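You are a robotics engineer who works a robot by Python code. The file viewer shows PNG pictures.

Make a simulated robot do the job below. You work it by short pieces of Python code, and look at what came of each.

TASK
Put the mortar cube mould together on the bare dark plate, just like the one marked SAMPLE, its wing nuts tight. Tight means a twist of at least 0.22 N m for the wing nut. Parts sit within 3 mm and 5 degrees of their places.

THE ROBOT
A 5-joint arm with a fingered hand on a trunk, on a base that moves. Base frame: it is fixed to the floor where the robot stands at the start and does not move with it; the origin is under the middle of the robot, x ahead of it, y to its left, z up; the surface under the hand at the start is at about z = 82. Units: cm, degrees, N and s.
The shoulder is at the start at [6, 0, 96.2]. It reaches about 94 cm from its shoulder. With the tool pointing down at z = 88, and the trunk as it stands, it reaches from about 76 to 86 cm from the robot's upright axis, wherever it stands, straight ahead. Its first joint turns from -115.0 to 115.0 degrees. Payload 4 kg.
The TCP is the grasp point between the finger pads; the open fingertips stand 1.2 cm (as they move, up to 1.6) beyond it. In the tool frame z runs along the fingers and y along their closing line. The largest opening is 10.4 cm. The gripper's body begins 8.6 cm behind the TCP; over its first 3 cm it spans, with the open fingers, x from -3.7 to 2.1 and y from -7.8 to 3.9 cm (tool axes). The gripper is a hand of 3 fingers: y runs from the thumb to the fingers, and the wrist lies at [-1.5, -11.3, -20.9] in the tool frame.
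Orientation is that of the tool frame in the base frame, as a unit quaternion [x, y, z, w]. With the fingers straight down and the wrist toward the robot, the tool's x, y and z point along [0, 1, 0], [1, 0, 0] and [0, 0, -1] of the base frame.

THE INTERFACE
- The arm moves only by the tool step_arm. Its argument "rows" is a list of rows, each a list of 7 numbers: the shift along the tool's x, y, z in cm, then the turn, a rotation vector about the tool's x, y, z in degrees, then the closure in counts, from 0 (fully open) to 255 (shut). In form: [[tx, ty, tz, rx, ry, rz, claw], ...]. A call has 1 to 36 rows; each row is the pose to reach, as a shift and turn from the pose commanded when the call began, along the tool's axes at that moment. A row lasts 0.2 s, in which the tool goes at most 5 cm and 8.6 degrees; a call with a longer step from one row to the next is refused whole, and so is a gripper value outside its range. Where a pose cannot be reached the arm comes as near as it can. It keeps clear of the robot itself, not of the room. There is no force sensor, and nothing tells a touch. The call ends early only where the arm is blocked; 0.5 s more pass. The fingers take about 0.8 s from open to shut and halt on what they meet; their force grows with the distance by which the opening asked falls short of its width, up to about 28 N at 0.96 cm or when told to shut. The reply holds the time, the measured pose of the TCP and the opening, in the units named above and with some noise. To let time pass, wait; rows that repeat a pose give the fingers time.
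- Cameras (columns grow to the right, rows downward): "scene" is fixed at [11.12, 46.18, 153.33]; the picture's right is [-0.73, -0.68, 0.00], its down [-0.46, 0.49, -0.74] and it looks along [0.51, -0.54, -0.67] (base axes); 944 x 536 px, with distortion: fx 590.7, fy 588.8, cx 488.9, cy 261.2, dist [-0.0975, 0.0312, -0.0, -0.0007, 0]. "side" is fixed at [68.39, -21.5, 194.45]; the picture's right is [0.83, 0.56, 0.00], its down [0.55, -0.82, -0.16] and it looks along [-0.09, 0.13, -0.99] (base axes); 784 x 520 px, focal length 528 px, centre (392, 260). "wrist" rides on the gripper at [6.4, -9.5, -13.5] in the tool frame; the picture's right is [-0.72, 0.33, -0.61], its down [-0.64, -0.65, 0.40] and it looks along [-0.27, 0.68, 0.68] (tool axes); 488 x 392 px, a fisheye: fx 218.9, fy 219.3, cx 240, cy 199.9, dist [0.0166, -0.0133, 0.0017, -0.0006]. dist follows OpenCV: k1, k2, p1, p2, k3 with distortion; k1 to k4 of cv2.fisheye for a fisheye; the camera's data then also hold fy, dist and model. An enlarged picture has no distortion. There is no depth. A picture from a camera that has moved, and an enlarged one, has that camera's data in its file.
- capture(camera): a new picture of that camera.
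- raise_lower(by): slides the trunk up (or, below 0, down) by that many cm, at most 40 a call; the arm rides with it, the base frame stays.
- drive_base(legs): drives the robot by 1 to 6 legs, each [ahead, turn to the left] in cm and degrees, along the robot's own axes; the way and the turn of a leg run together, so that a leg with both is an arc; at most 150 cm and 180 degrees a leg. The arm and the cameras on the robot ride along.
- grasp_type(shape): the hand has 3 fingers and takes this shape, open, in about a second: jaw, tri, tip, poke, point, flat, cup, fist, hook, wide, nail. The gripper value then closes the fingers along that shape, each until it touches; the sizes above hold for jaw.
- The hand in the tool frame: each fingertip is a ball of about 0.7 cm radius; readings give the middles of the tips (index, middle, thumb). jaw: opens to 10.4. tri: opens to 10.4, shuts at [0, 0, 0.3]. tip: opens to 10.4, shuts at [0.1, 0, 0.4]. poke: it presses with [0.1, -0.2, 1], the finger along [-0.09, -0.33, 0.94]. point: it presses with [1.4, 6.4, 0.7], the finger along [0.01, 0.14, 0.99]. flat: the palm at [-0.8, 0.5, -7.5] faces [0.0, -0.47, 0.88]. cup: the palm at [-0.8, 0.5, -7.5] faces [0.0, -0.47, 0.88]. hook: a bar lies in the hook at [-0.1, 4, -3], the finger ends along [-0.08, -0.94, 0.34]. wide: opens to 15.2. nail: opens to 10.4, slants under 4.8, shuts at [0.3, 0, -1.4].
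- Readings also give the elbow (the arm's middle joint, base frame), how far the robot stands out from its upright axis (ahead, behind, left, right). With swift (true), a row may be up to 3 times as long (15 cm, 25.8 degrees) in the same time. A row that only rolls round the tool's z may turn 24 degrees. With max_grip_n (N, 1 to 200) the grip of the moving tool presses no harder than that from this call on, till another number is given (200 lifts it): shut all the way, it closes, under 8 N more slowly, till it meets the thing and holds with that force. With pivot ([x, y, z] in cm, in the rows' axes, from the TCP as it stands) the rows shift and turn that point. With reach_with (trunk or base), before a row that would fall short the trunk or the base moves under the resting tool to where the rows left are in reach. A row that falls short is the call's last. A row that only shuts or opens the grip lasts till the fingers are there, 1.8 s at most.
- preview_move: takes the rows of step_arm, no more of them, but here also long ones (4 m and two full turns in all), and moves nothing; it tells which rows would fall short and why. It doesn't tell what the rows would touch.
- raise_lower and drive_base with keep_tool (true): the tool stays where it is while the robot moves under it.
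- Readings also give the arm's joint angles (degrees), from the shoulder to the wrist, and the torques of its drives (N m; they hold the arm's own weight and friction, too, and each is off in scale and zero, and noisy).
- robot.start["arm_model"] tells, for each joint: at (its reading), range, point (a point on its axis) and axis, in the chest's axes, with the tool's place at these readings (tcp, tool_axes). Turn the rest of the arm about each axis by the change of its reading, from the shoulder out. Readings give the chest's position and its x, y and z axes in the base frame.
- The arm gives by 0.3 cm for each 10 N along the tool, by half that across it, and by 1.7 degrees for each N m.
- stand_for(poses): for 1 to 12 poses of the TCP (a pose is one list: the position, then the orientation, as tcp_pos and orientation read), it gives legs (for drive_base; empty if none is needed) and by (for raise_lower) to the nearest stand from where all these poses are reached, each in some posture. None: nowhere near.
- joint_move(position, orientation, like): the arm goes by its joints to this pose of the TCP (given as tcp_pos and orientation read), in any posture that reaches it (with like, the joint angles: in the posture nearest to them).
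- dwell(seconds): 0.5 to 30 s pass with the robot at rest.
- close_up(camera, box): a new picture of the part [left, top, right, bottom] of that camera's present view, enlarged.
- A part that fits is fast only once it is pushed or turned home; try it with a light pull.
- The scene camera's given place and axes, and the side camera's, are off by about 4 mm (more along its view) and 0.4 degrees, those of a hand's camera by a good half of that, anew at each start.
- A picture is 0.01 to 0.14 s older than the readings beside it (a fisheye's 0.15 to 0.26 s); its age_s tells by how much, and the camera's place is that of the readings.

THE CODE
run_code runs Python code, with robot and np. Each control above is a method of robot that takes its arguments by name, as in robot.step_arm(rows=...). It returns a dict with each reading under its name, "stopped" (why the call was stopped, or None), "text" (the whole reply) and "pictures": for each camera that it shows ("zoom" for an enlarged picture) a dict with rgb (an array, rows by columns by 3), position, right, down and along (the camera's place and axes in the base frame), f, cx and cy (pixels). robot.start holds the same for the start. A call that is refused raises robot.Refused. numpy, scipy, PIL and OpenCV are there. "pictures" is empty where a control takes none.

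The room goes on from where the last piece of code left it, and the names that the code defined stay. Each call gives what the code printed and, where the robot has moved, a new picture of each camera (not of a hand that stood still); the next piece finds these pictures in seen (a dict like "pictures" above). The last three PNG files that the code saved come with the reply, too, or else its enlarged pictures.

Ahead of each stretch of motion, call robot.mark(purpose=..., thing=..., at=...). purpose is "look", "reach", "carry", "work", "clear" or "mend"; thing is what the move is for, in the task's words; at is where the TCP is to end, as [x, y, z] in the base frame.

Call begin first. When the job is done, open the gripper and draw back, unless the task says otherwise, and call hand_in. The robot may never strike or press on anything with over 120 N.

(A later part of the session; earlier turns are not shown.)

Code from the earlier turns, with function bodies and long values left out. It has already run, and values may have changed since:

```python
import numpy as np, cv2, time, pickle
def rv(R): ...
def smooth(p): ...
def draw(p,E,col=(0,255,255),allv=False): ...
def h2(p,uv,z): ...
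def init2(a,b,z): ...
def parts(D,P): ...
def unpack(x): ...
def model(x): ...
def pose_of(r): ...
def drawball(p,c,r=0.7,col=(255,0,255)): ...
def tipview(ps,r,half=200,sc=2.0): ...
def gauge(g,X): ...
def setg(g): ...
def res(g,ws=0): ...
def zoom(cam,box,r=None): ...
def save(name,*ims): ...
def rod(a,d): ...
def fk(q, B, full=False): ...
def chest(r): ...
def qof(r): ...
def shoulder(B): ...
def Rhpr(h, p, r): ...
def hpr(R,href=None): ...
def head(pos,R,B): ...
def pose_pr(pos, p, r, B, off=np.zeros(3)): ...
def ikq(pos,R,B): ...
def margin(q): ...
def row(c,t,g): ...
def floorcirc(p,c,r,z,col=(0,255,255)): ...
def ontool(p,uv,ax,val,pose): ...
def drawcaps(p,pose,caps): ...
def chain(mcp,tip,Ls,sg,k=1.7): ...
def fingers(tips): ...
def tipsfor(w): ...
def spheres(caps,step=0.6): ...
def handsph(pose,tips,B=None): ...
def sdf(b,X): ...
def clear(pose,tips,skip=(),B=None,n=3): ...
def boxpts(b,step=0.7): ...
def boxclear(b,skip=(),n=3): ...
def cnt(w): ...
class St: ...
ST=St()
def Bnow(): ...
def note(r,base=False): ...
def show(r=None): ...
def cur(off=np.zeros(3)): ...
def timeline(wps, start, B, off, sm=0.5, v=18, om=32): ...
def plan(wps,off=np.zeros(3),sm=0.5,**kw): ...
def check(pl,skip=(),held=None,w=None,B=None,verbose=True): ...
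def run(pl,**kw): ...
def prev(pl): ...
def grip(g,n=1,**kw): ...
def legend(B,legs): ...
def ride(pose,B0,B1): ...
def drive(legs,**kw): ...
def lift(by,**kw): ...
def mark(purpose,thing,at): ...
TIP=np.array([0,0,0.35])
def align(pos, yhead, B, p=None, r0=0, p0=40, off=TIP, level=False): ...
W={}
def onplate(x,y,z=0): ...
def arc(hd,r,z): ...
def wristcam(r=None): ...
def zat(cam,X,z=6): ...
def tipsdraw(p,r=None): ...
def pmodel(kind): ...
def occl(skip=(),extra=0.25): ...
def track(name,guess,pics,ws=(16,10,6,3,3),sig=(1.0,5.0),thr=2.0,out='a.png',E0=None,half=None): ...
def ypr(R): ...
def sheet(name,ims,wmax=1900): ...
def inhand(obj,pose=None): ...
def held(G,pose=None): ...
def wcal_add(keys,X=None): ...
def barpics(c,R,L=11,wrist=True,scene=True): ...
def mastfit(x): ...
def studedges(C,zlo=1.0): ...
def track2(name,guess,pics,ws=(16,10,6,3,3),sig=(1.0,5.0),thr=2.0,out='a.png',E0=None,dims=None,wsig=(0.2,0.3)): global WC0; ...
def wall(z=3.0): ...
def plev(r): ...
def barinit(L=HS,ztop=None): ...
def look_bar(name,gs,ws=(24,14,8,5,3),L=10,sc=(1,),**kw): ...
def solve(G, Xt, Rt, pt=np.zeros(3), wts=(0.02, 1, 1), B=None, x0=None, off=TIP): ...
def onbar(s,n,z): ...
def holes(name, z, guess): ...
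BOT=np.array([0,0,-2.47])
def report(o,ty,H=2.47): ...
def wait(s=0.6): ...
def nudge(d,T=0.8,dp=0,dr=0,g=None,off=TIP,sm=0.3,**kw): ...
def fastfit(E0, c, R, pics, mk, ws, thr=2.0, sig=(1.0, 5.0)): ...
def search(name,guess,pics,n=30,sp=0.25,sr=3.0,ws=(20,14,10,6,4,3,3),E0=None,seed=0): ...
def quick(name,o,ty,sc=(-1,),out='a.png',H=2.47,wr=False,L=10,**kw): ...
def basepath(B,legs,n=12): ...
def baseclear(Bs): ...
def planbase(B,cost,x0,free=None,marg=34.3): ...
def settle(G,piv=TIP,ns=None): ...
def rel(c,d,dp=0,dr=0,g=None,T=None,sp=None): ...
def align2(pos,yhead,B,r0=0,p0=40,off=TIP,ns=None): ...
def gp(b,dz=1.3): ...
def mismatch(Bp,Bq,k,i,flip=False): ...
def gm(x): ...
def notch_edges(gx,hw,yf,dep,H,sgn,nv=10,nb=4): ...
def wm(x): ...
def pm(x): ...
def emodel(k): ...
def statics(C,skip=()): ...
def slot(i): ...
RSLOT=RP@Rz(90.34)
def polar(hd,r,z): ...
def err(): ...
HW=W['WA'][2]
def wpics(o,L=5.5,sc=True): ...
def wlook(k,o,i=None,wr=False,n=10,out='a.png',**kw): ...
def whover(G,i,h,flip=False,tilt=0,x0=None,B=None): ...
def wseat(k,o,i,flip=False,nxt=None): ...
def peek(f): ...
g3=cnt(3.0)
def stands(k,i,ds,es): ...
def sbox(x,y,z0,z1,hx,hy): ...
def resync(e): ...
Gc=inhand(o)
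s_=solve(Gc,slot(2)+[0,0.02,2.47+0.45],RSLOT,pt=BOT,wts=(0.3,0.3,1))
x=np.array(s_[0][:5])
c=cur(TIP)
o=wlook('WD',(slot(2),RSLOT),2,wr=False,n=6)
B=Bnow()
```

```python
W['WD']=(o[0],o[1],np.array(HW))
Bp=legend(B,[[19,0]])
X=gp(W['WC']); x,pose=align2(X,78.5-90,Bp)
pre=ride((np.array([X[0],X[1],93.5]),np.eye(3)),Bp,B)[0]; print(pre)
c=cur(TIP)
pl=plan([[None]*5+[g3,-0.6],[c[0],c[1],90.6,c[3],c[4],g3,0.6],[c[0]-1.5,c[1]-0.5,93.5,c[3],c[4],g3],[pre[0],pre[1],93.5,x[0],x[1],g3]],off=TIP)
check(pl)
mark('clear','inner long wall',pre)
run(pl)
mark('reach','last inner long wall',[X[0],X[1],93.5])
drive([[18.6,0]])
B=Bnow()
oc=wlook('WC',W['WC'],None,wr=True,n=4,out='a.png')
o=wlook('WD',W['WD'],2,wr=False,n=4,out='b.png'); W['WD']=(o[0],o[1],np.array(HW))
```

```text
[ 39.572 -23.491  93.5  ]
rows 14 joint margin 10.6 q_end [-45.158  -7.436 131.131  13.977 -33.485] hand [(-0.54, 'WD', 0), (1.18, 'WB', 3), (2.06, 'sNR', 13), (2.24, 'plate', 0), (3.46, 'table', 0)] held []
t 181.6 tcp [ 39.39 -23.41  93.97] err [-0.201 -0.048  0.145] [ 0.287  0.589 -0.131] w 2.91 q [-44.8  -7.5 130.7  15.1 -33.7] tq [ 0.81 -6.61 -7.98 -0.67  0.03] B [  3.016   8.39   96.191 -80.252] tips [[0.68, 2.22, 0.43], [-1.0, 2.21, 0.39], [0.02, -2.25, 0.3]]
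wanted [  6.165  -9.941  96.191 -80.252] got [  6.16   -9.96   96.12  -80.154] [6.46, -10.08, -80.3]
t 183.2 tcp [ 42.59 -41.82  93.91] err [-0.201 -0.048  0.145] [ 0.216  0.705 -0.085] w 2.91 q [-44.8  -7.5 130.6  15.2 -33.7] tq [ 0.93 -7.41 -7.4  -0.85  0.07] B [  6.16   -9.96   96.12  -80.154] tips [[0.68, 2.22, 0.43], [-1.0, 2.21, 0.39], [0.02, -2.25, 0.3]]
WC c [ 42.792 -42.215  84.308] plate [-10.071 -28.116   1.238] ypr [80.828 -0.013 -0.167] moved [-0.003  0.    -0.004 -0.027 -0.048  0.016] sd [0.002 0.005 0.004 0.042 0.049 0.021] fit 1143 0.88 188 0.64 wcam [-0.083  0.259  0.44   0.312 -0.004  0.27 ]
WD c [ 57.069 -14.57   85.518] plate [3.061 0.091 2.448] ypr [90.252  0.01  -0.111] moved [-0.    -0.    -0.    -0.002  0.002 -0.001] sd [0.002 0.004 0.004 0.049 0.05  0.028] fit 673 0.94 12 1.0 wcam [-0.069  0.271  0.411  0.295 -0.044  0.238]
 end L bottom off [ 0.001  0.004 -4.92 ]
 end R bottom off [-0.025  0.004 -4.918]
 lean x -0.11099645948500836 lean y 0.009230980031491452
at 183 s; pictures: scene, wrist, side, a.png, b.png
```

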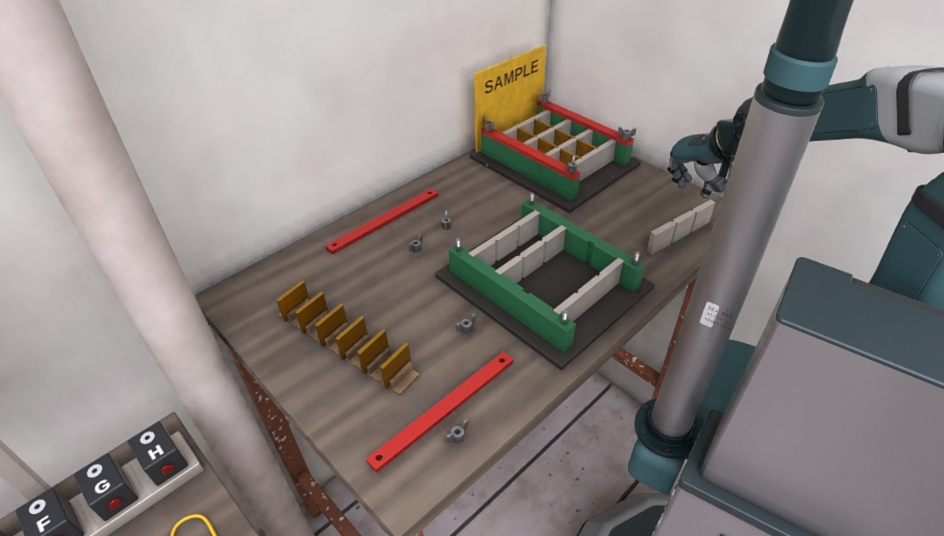

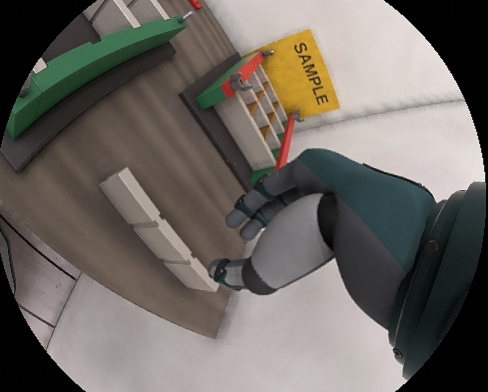

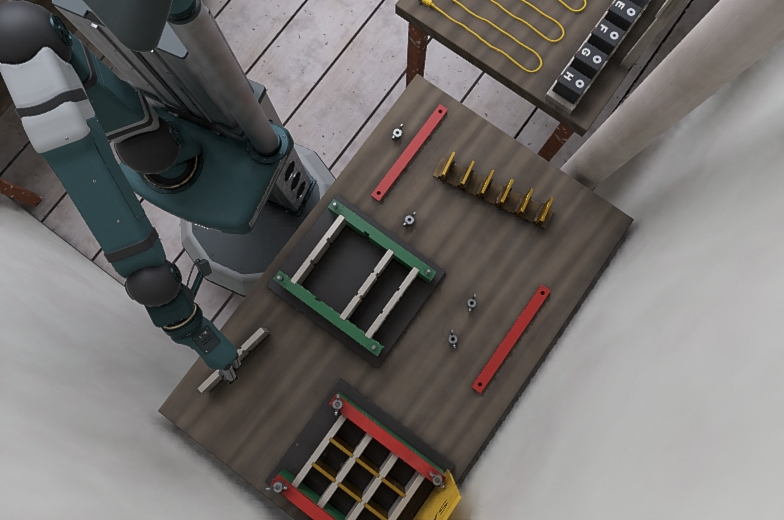

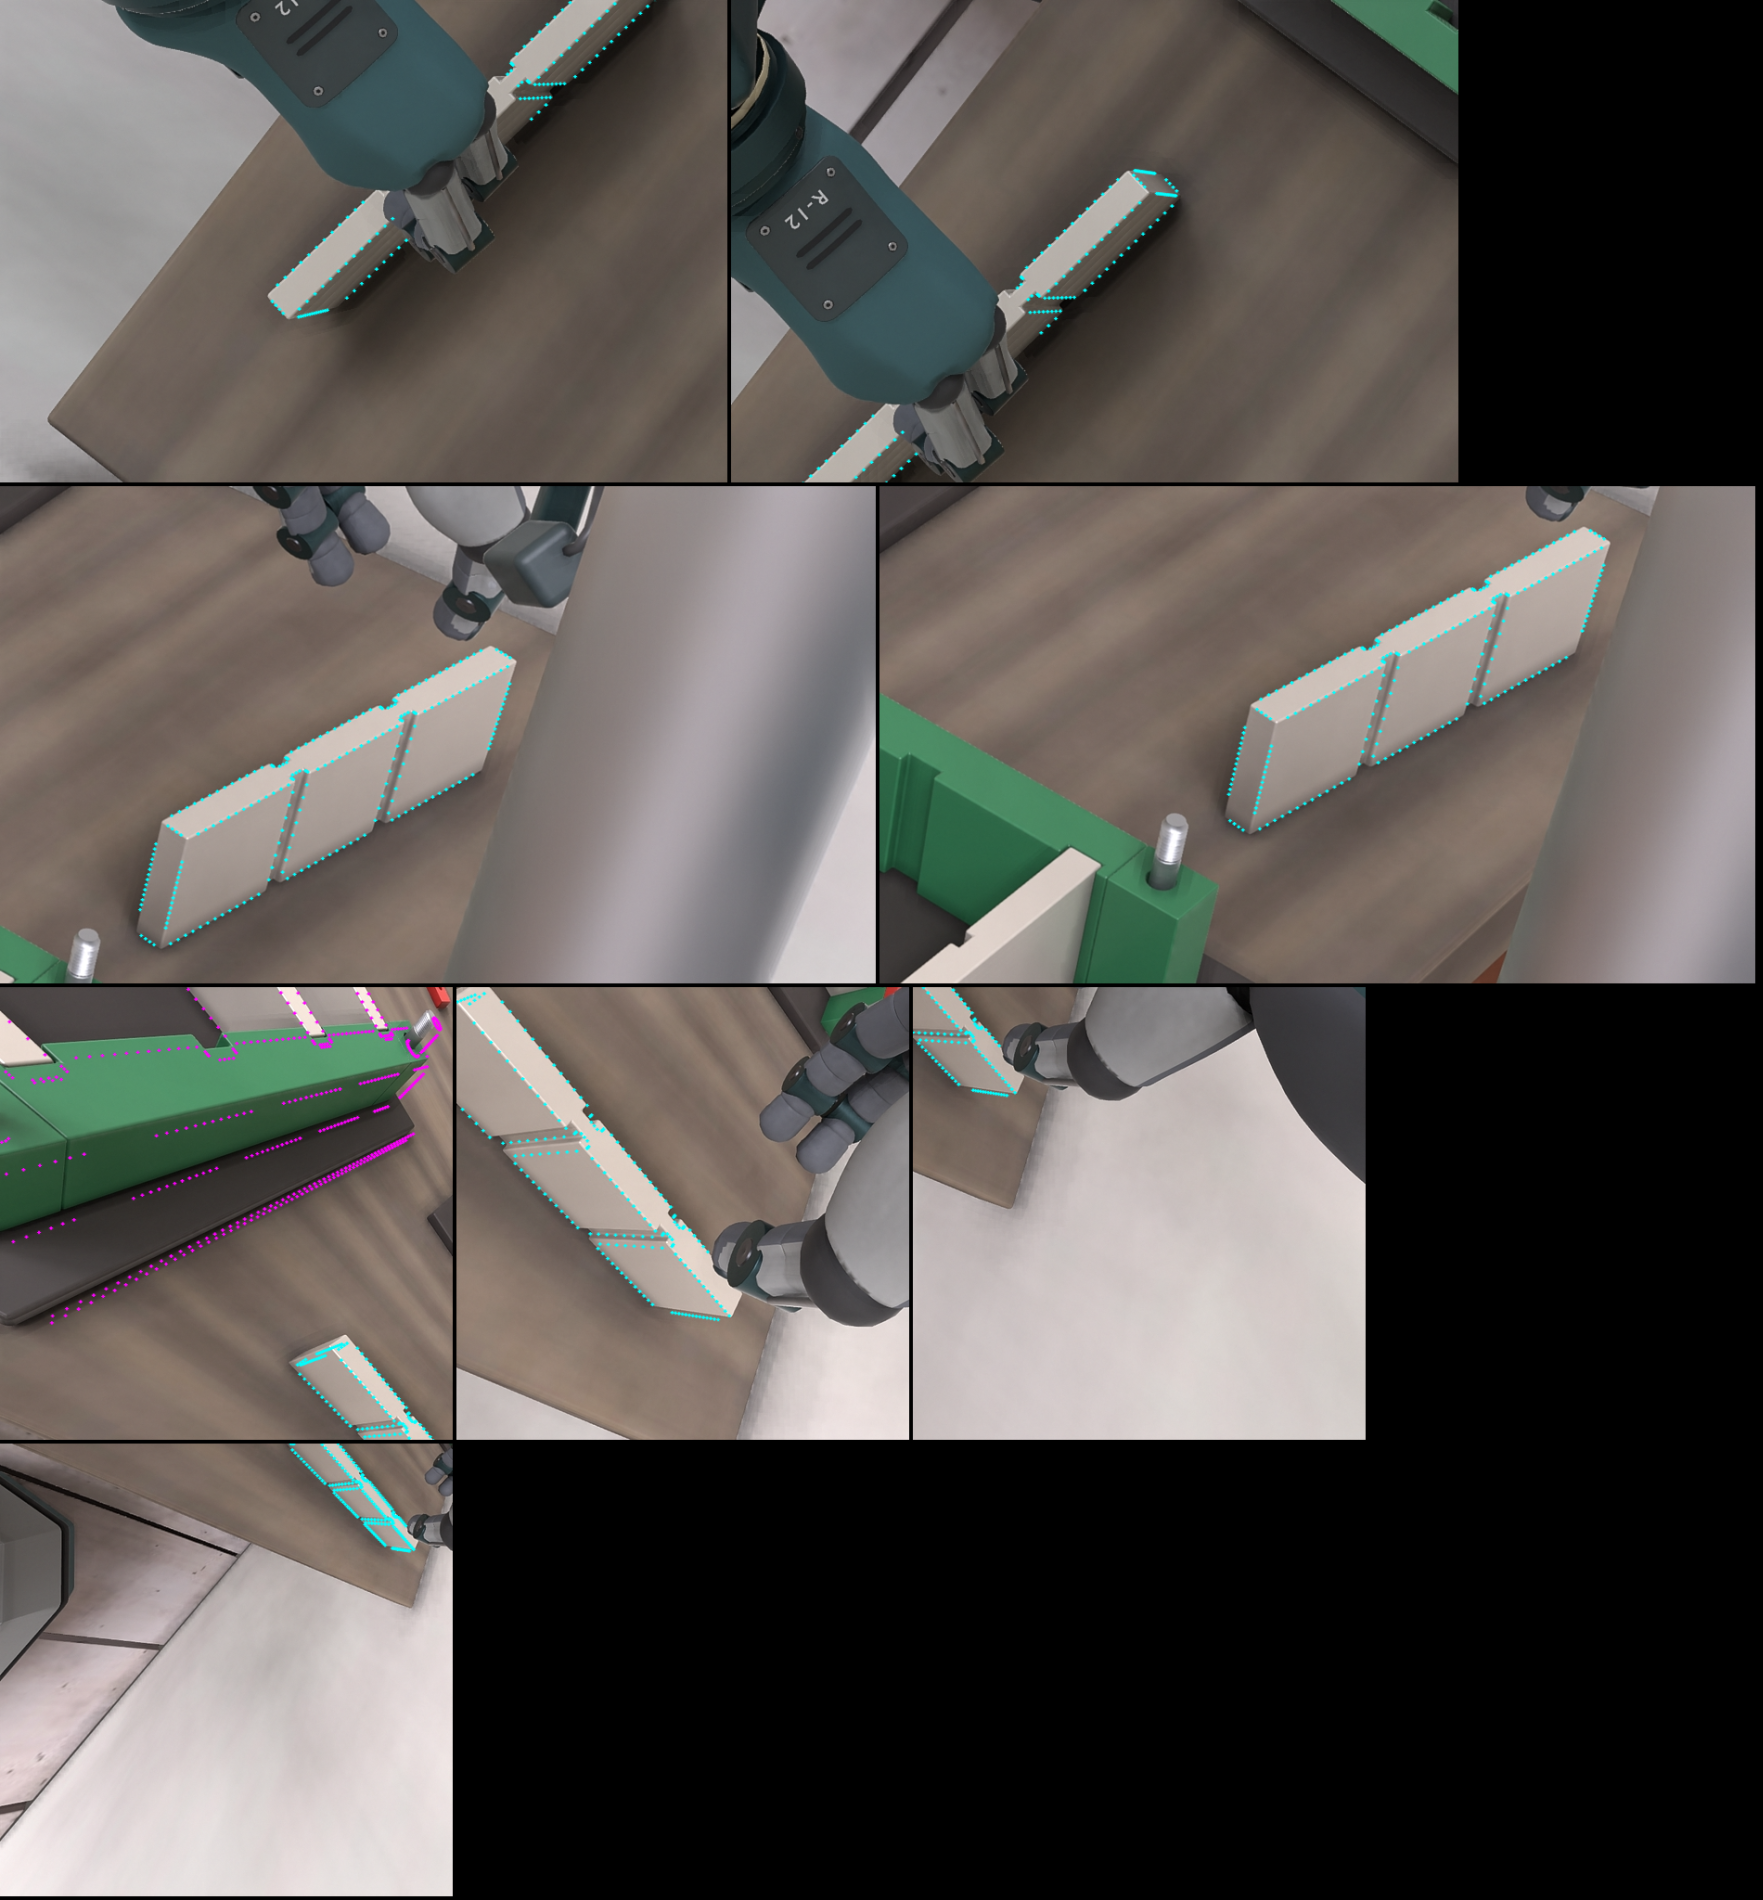

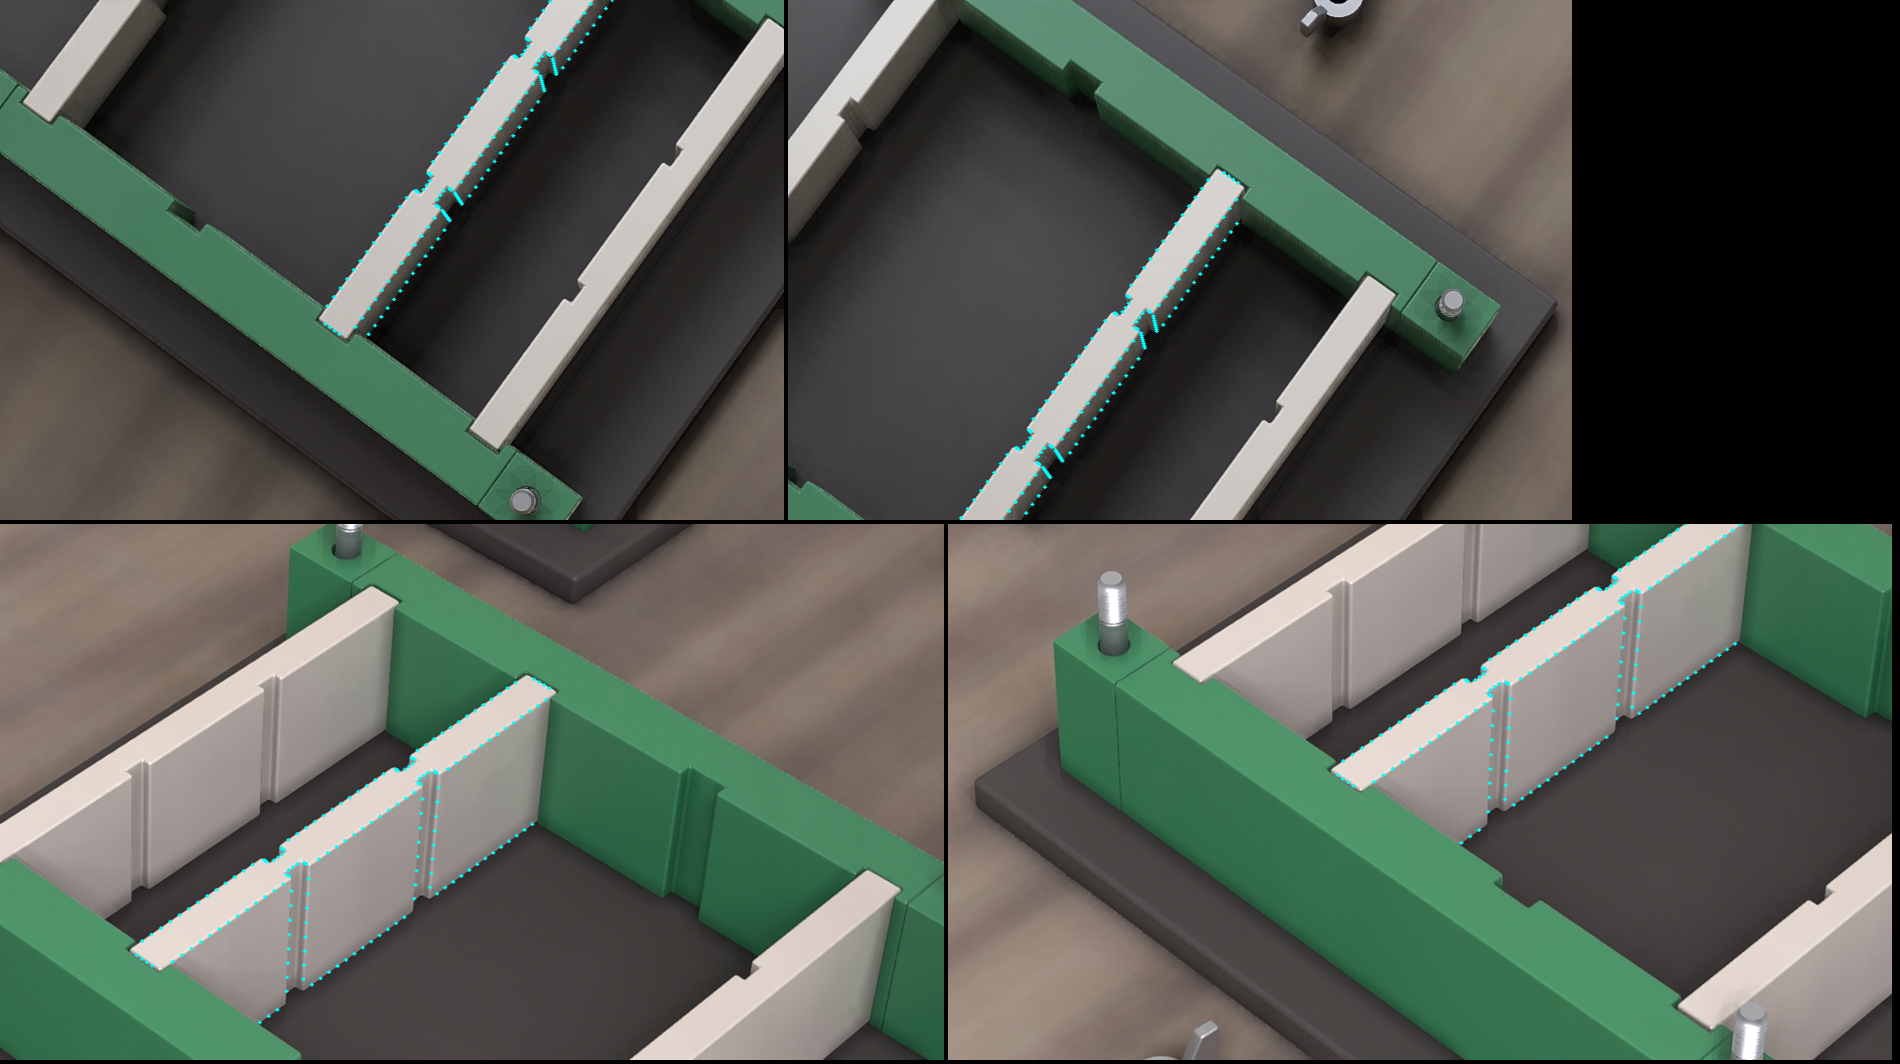

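```python
X=gp(W['WC']); x,pose=align2(X,78.48-90,B); X2=X+[0.05,-0.1,0.0]
mark('reach','last inner long wall',X)
pl=plan([[X2[0],X2[1],89.5,x[0],x[1],g3],[X2[0],X2[1],X2[2],x[0],x[1],g3,0.55]],off=TIP)
check(pl)
run(pl)
grip(255,1,max_grip_n=14)
c=cur(TIP)
ob0=W.pop('WC'); G=inhand(ob0[:2],pose_of(ST.last)); print(G[0])
mark('carry','last inner long wall',[50.9,-14.4,86.9])
pl=plan([rel(c,(0,0,0.8),T=0.8),[c[0]+0.3,c[1],90,c[3],c[4],255,0.7],[53.5,-40.5,95.3,c[3],c[4],255]],off=TIP)
check(pl,held=(G[0],G[1],HW))
run(pl)
o=wlook('WC',held(G,pose_of(ST.last)),None,wr=True,n=8)
Gm=inhand(o,pose_of(ST.last)); print(G[0],Gm[0],rv(G[1].T@Gm[1]))
for d in (-22,-24,-26,-28,-30):
    Bq=legend(B,[[d,0]]); s_=whover(Gm,1,0.8,x0=[51,-14.4,92.5,41,-30],B=Bq); print(d,np.round(s_[0][:5],2),s_[1])
```

```text
rows 6 joint margin 10.5 q_end [-44.681   1.986 136.479  -0.909 -33.879] hand [(0.86, 'WC', 4), (2.77, 'table', 5), (8.93, 'sNR', 5), (9.73, 'G2', 5)] held []
t 185.4 tcp [ 42.73 -42.39  86.09] err [-0.131 -0.205  0.158] [ 0.41   0.687 -0.159] w 2.91 q [-44.3   1.8 136.1   0.5 -34.1] tq [ 0.67 -8.59 -7.01 -0.72  0.09] B [  6.165  -9.975  96.12  -80.16 ] tips [[0.68, 2.22, 0.43], [-1.0, 2.21, 0.39], [0.02, -2.25, 0.3]]
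t 186.9 tcp [ 42.75 -42.4   86.07] err [-0.111 -0.215  0.138] [ 0.41   0.687 -0.159] w 0.72 q [-44.4   1.8 136.1   0.4 -34.1] tq [ 0.45 -9.06 -7.02 -0.81  0.12] B [  6.17   -9.98   96.12  -80.162] tips [[0.56, 1.04, 0.42], [-1.12, 1.12, 0.36], [0.01, -1.05, 0.36]]
[0.83  0.028 1.565]
rows 12 joint margin 10.5 q_end [-53.093   4.725 114.586  18.244 -33.864] hand [(2.81, 'table', 0), (8.59, 'sm_nut1-1', 11), (8.96, 'sNR', 0), (9.76, 'G2', 0), (10.89, 'sm_bar1', 11)] held [(-0.16, 'table', 0), (6.8, 'plate', 0), (7.58, 'G2', 10), (9.22, 'sm_nut1-1', 11), (9.38, 'WD', 11)]
t 189.9 tcp [ 53.41 -40.54  95.71] err [-0.09  -0.172  0.086] [ 0.254  0.73  -0.039] w 0.72 q [-52.9   4.9 114.   19.4 -34. ] tq [  0.13 -13.18  -8.91  -1.15   0.11] B [  6.175  -9.983  96.12  -80.163] tips [[0.56, 1.04, 0.42], [-0.98, 1.03, 0.43], [0.01, -1.05, 0.36]]
WC c [ 53.481 -40.339  93.912] plate [  0.532 -25.804  10.842] ypr [89.454  1.868 -0.884] moved [-0.    -0.005  0.008 -0.025  0.066 -0.02 ] sd [0.003 0.005 0.006 0.056 0.059 0.029] fit 820 0.93 328 0.76 wcam [-0.436  0.233  0.403 -0.017  0.338  0.075]
[0.83  0.028 1.565] [0.856 0.085 1.593] [-0.702  1.839  0.128]
-22 [ 50.48 -14.69  92.68  44.29 -29.46] [-4.482 -0.005  0.004]
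-24 [ 47.19 -14.57  87.26 146.81   9.17] [-111.963    0.01    -0.096]
-26 [ 50.96 -14.7   92.7   37.83 -33.53] [ 2.507  0.002 -0.002]
-28 [ 51.14 -14.71  92.69  35.46 -35.36] [ 5.111  0.004 -0.003]
-30 [ 51.29 -14.72  92.67  33.49 -37.08] [ 7.315  0.006 -0.004]
at 190 s; pictures: scene, wrist, side, a.png
```

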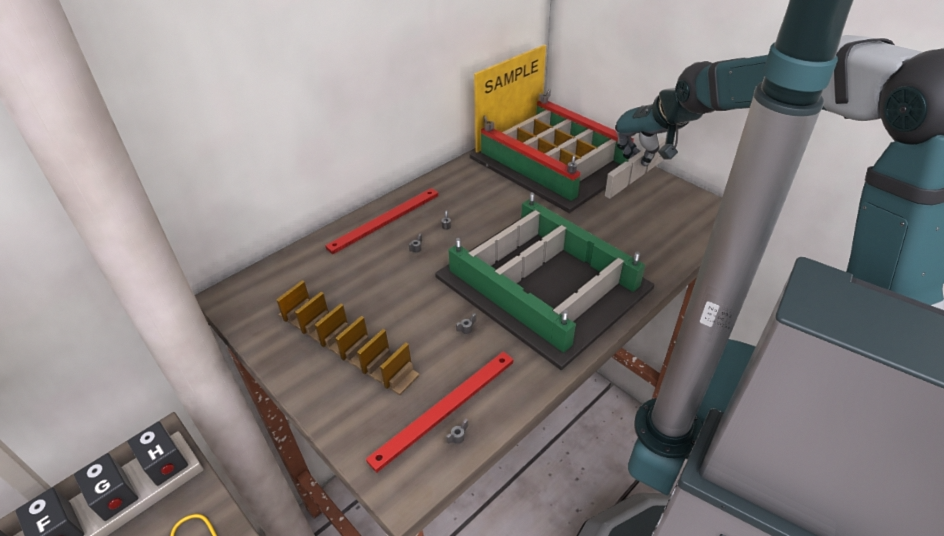

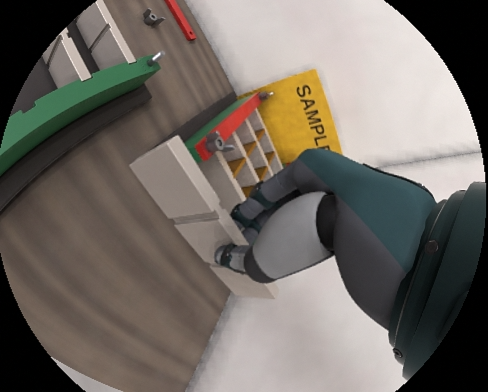

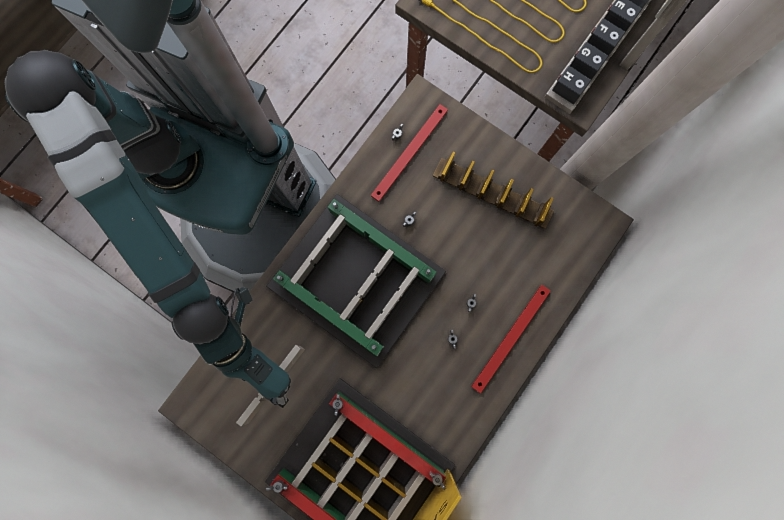

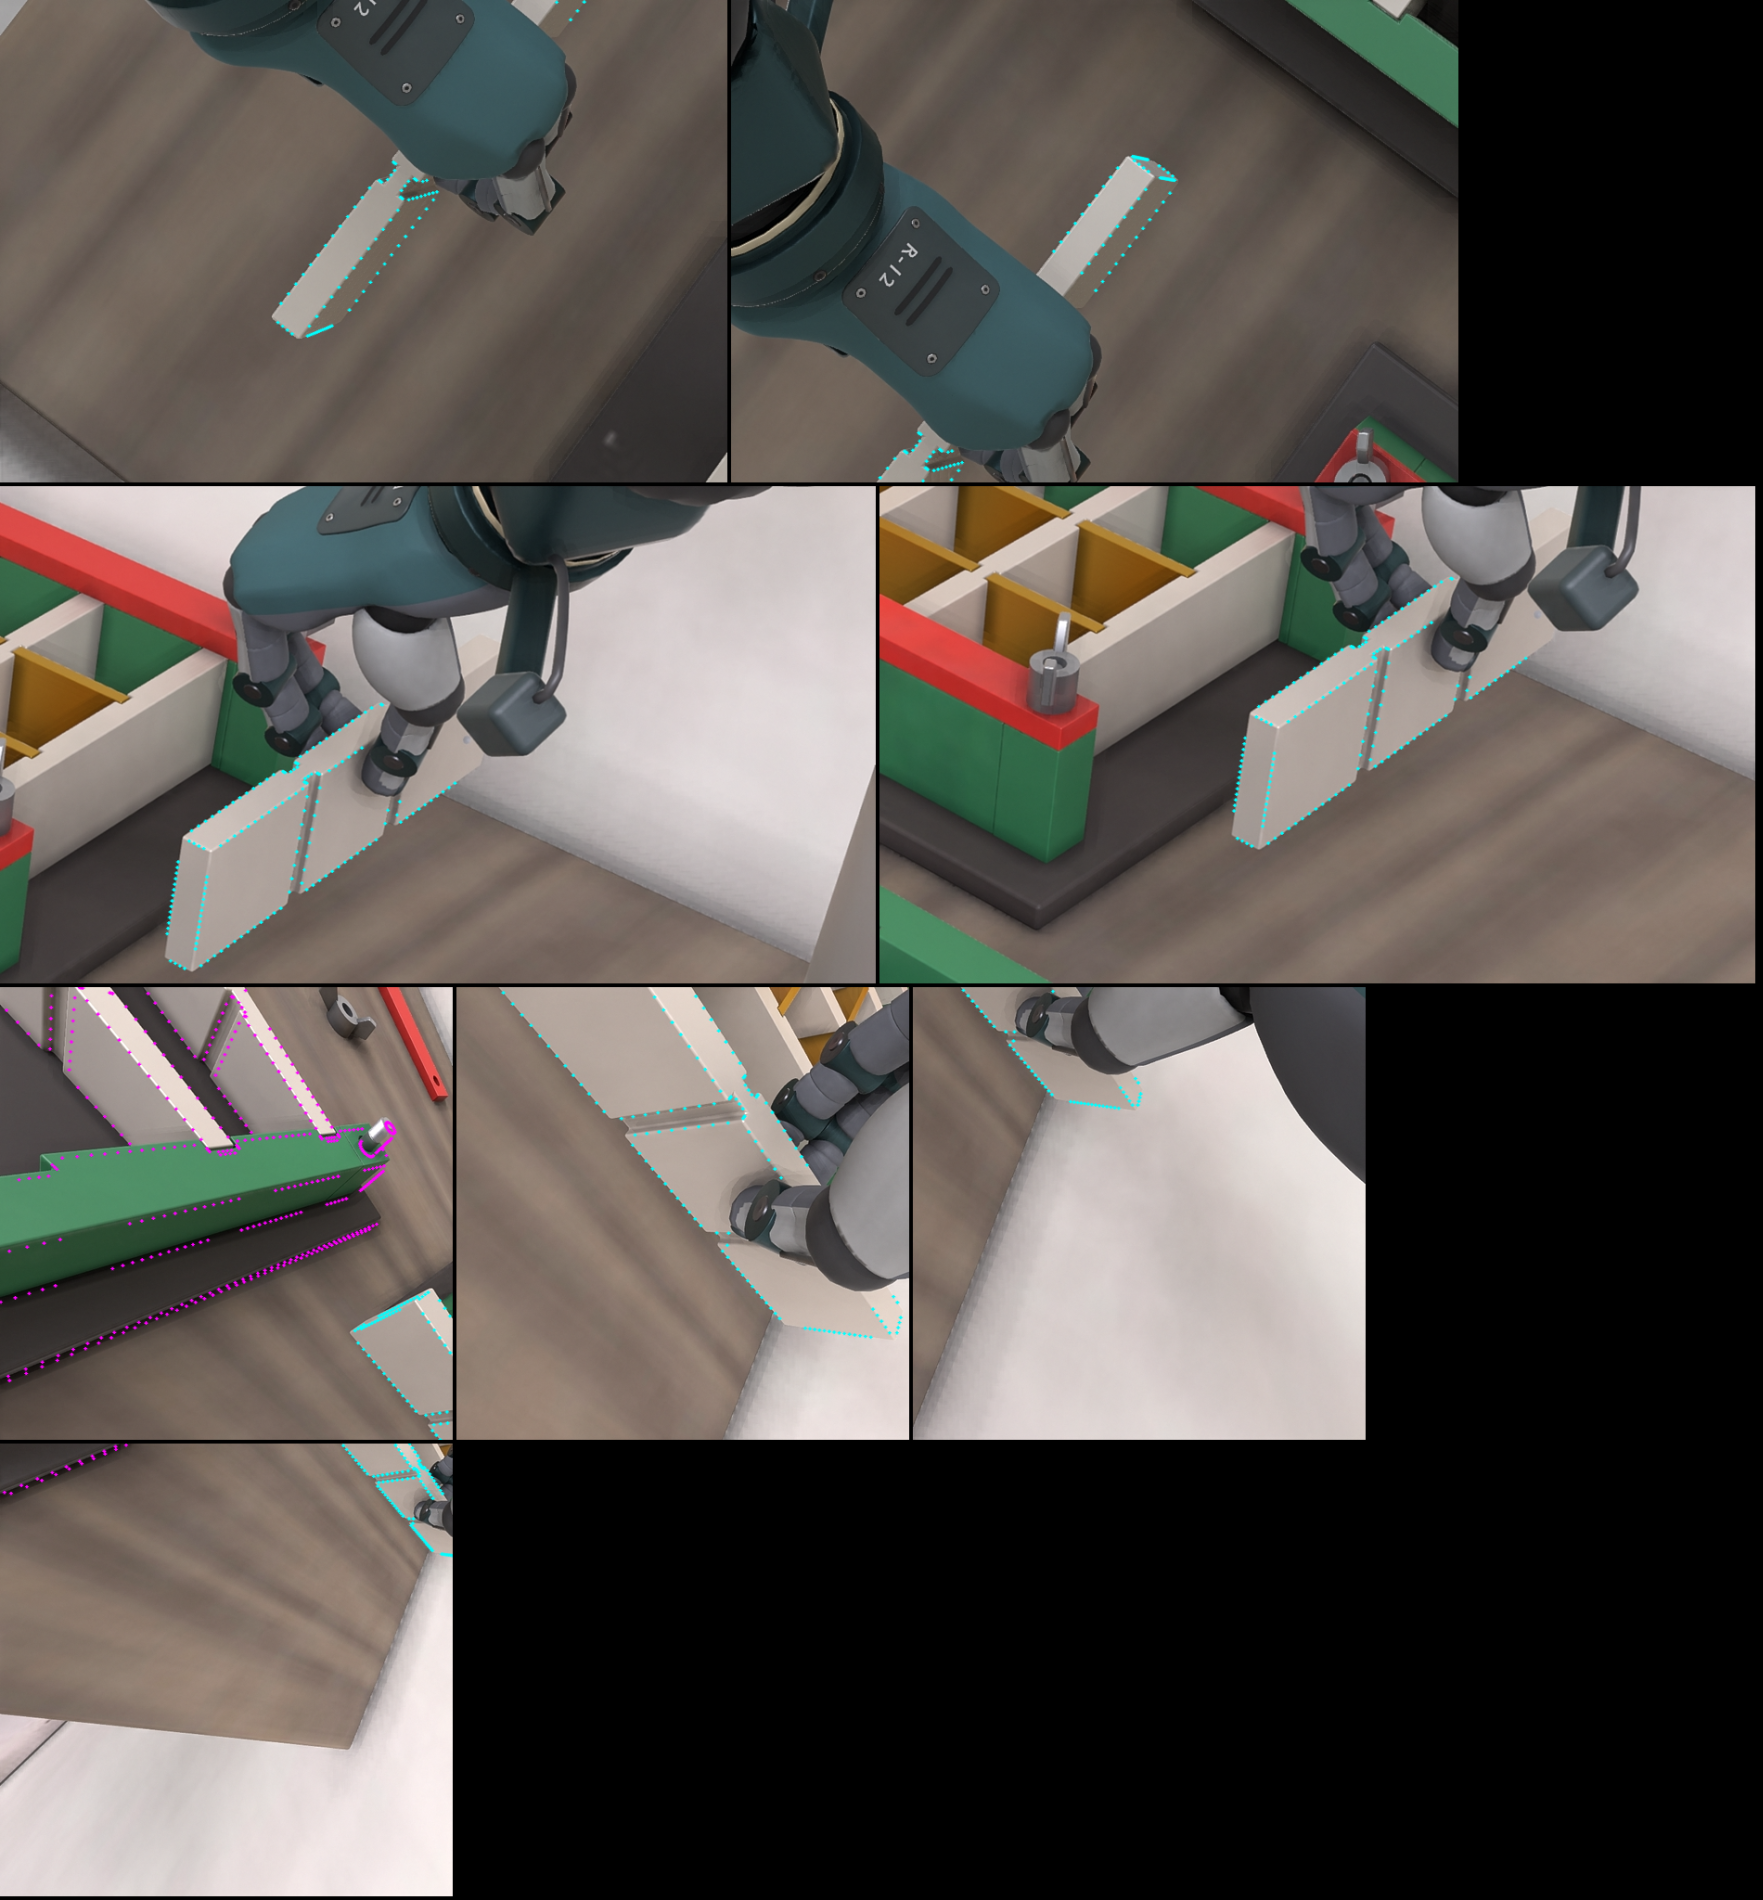

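```python
drive([[-25.5,0]])
B=Bnow()
Gc=inhand(held(Gm,pose_of(ST.last)))
s_=solve(Gc,slot(1)+[0,0,2.47+0.7],RSLOT,pt=BOT,wts=(0.3,0.3,1),x0=[51,-14.4,92.5,41,-30]); x=np.array(s_[0][:5]); print(x,s_[1],cur(TIP))
pl=plan([[x[0]-0.2,x[1],x[2]+1.2,x[3],x[4],255],list(x)+[255,0.4]],off=TIP)
check(pl,held=(Gc[0],Gc[1],HW))
run(pl)
o=wlook('WC',held(Gc),1,wr=True,n=8)
```

```text
wanted [  1.818  15.143  96.12  -80.163] got [  1.95   15.13   96.3   -80.265] [2.04, 15.28, -80.2]
t 191.9 tcp [ 49.08 -15.33  95.8 ] err [-0.091 -0.171  0.086] [ 0.413  0.698 -0.096] w 0.72 q [-52.9   4.9 113.9  19.4 -33.9] tq [  0.31 -12.73  -9.27  -1.04   0.1 ] B [  1.95   15.13   96.3   -80.265] tips [[0.56, 1.04, 0.42], [-0.98, 1.03, 0.43], [0.01, -1.05, 0.36]]
[ 50.896 -14.491  92.52   40.932 -32.93 ] [ 0.232  0.528 -0.039] [ 49.17  -15.29   95.39   42.45  -33.715]
rows 5 joint margin 23.2 q_end [-54.779   9.09  113.799  16.184 -32.93 ] hand [(5.78, 'WD', 4), (6.01, 'WA', 4), (7.83, 'G2', 4), (8.17, 'G1', 4)] held [(0.62, 'G1', 4), (0.78, 'G2', 4), (4.9, 'WA', 0), (5.09, 'WD', 4)]
t 193.7 tcp [ 50.77 -14.6   92.99] err [-0.131 -0.234  0.143] [ 0.326  0.783 -0.149] w 0.72 q [-54.5   9.2 113.1  17.4 -33.1] tq [  0.4  -14.06  -8.84  -1.05   0.08] B [  1.95   15.11   96.3   -80.262] tips [[0.56, 1.04, 0.42], [-0.98, 1.03, 0.43], [0.01, -1.05, 0.36]]
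WC c [ 50.702 -14.2    91.046] plate [-3.316  0.2    7.976] ypr [90.226  1.182  0.309] moved [-0.001  0.01   0.008 -0.043  0.094 -0.   ] sd [0.003 0.005 0.006 0.053 0.055 0.031] fit 757 0.92 946 0.92 wcam [-0.19   0.273  0.331  0.247 -0.019  0.178]
 end L bottom off [-0.138  0.06   0.433]
 end R bottom off [-0.172  0.063  0.786]
 lean x 0.3046345048648063 lean y 1.1828740949098995
at 194 s; pictures: scene, wrist, side, a.png
```

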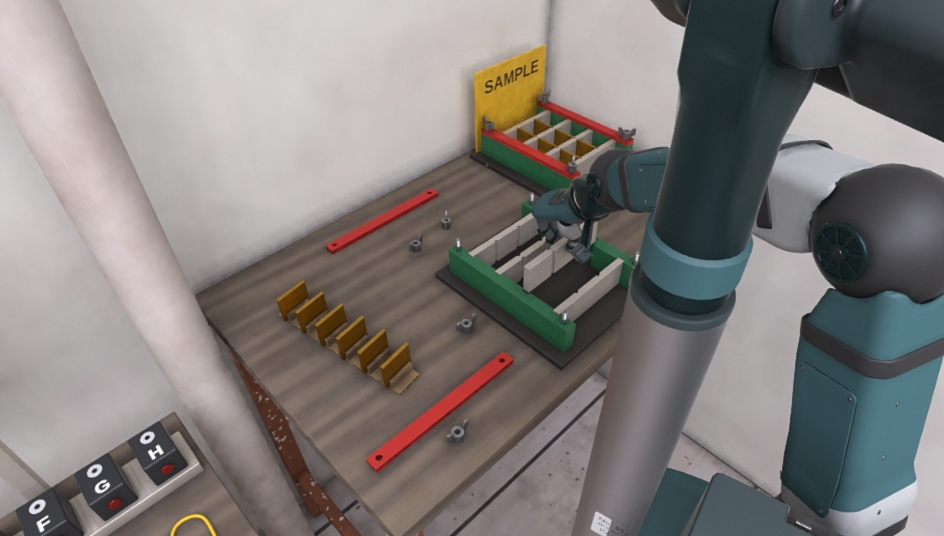

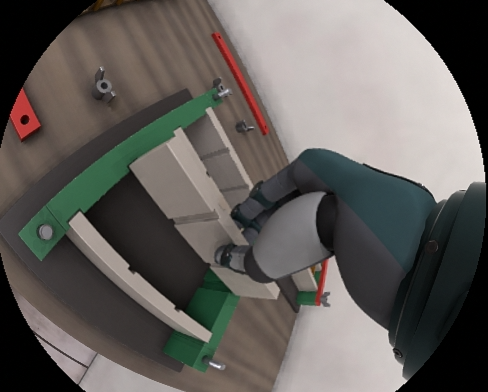

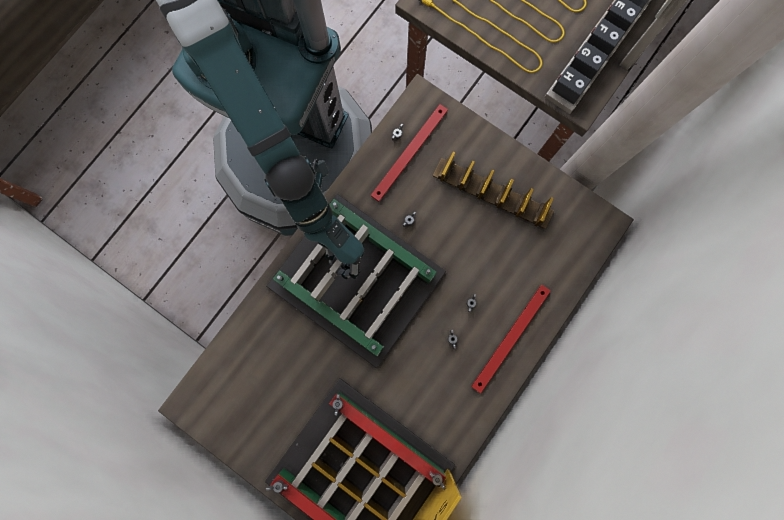

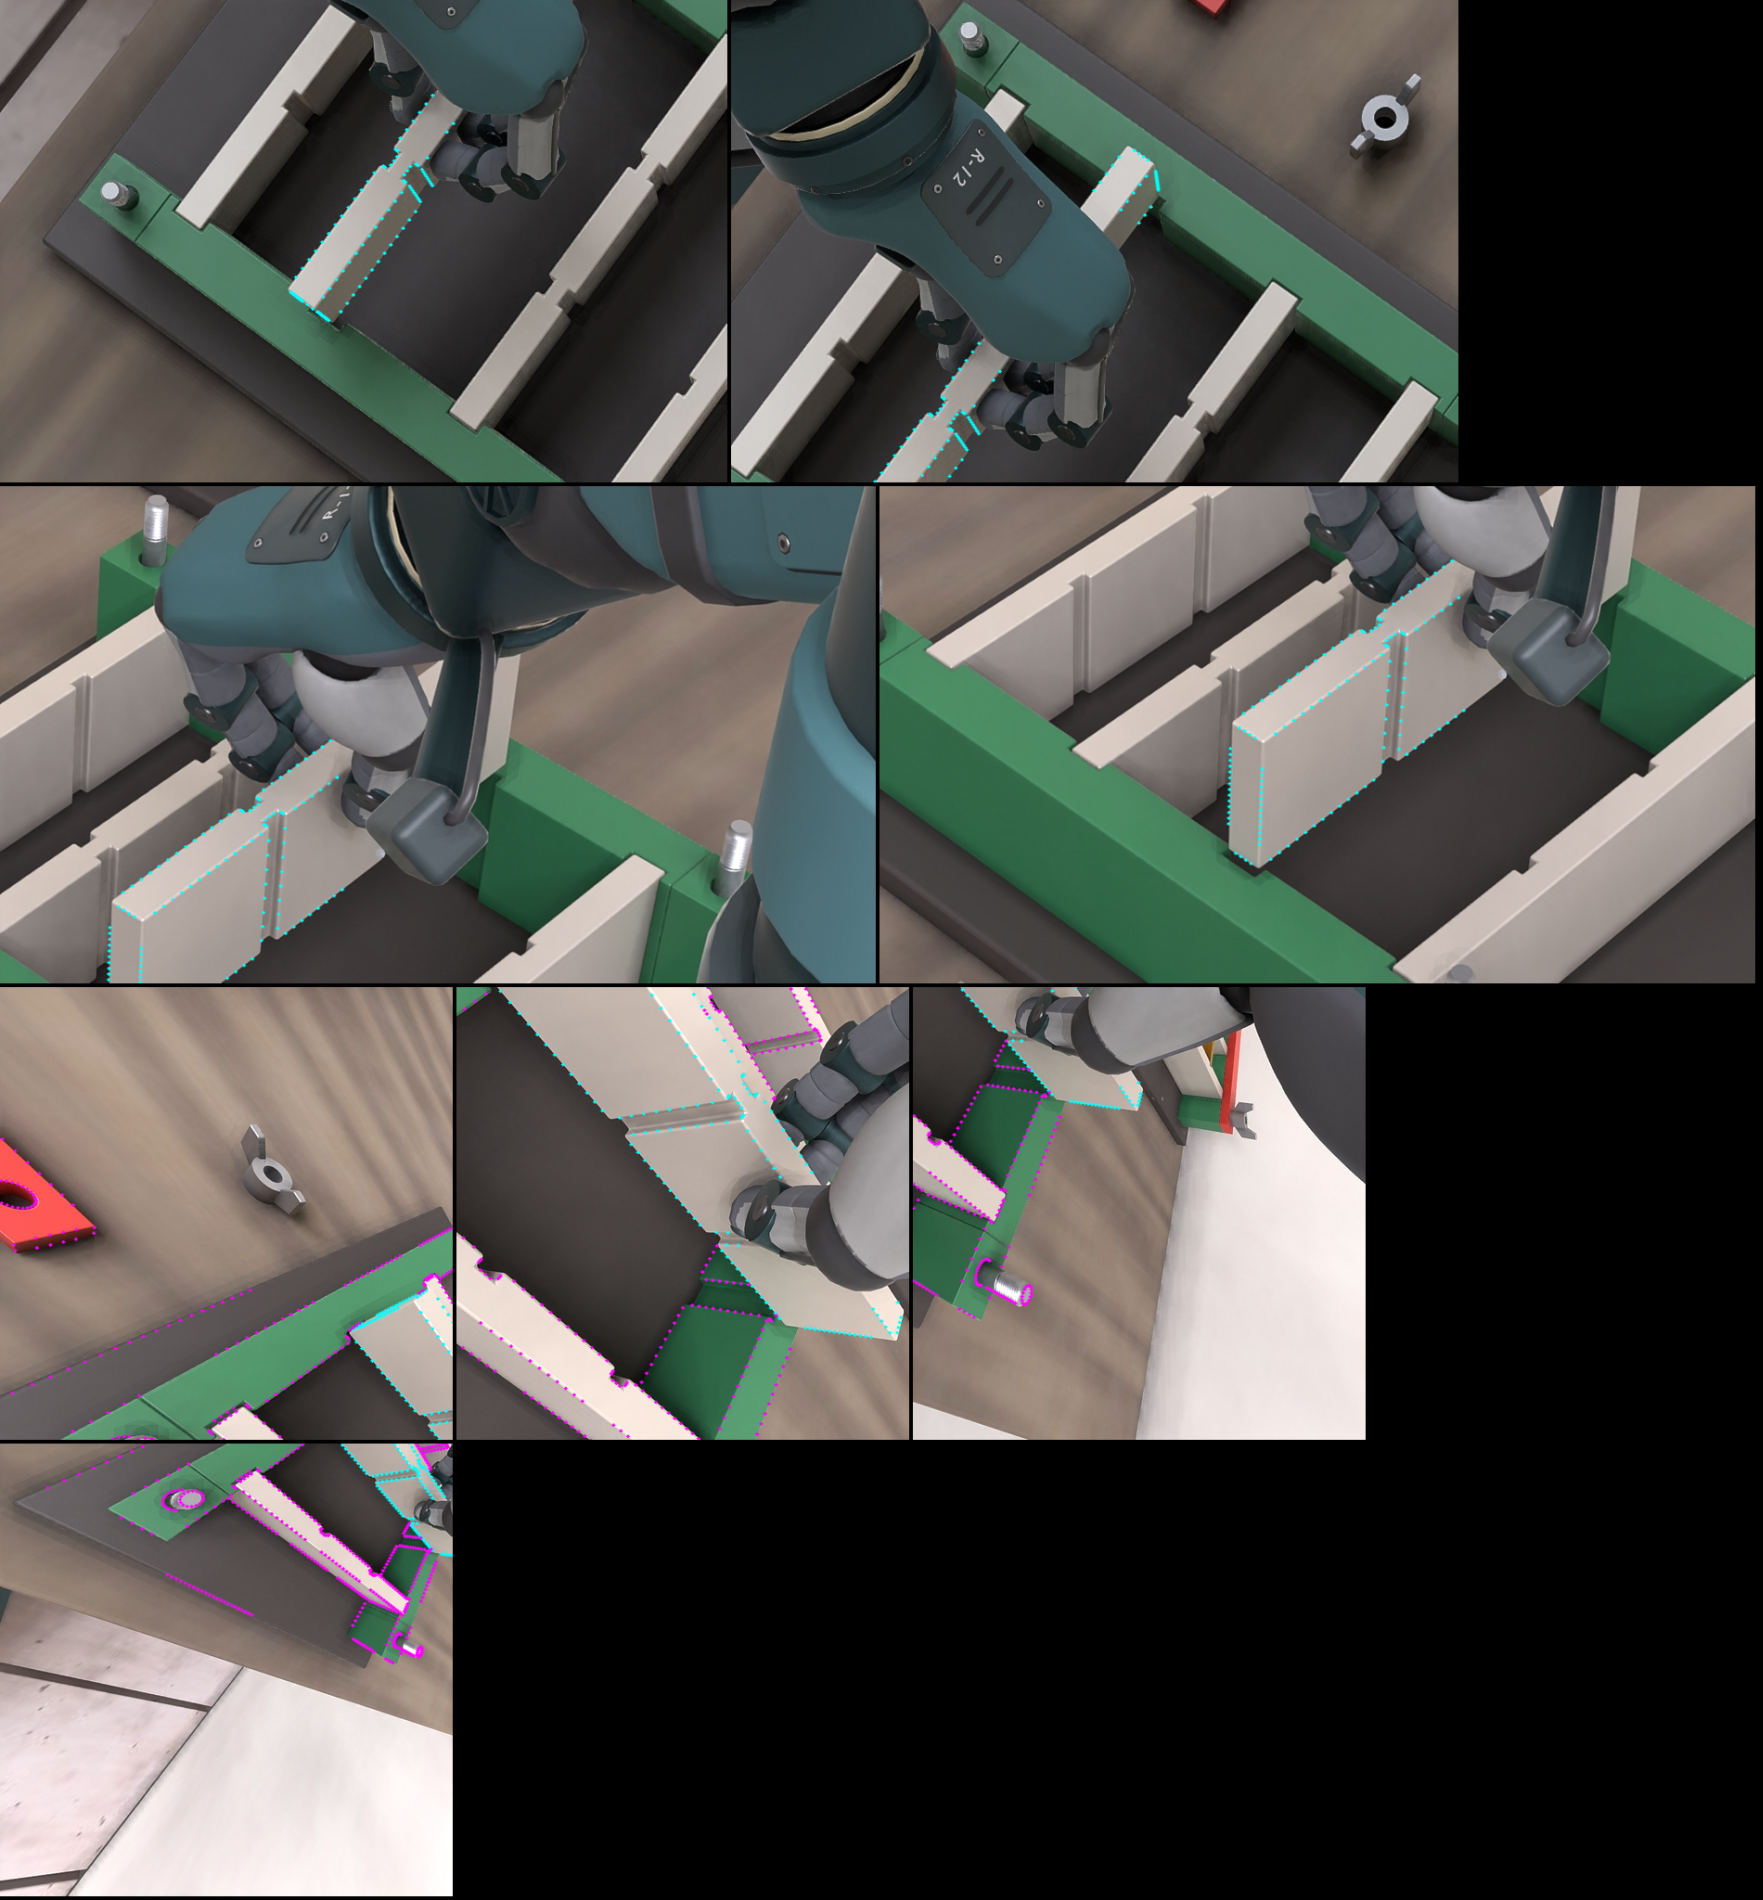

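```python
c=cur(TIP); Gc=inhand(o)
run(plan([rel(c,(0.155,-0.05,-0.2),T=0.6),rel(c,(0.155,-0.05,-1.3),T=1.0)],off=TIP,sm=0.3))
o=wlook('WC',held(Gc),1,wr=True,n=6)
```

```text
t 196.0 tcp [ 50.81 -14.62  91.44] err [-0.243 -0.197 -0.107] [ 0.315  0.788 -0.168] w 0.72 q [-54.5  10.6 113.7  15.5 -33.1] tq [  0.37 -14.32  -8.62  -1.1    0.11] B [  1.953  15.103  96.3   -80.261] tips [[0.56, 1.04, 0.42], [-0.98, 1.03, 0.43], [0.01, -1.05, 0.36]]
WC c [ 50.931 -14.274  89.775] plate [-3.084  0.135  6.705] ypr [90.439  1.625  0.195] moved [ 0.054  0.021  0.131 -0.654 -1.048  0.395] sd [0.003 0.006 0.007 0.06  0.069 0.029] fit 748 0.87 835 0.86 wcam [ 0.025  0.329  0.333 -0.081 -0.583  0.123]
 end L bottom off [ 0.068 -0.026 -0.904]
 end R bottom off [ 0.098 -0.018 -0.419]
 lean x 0.18269290709632627 lean y 1.6266819504247998
at 196 s; pictures: scene, wrist, side, a.png
```

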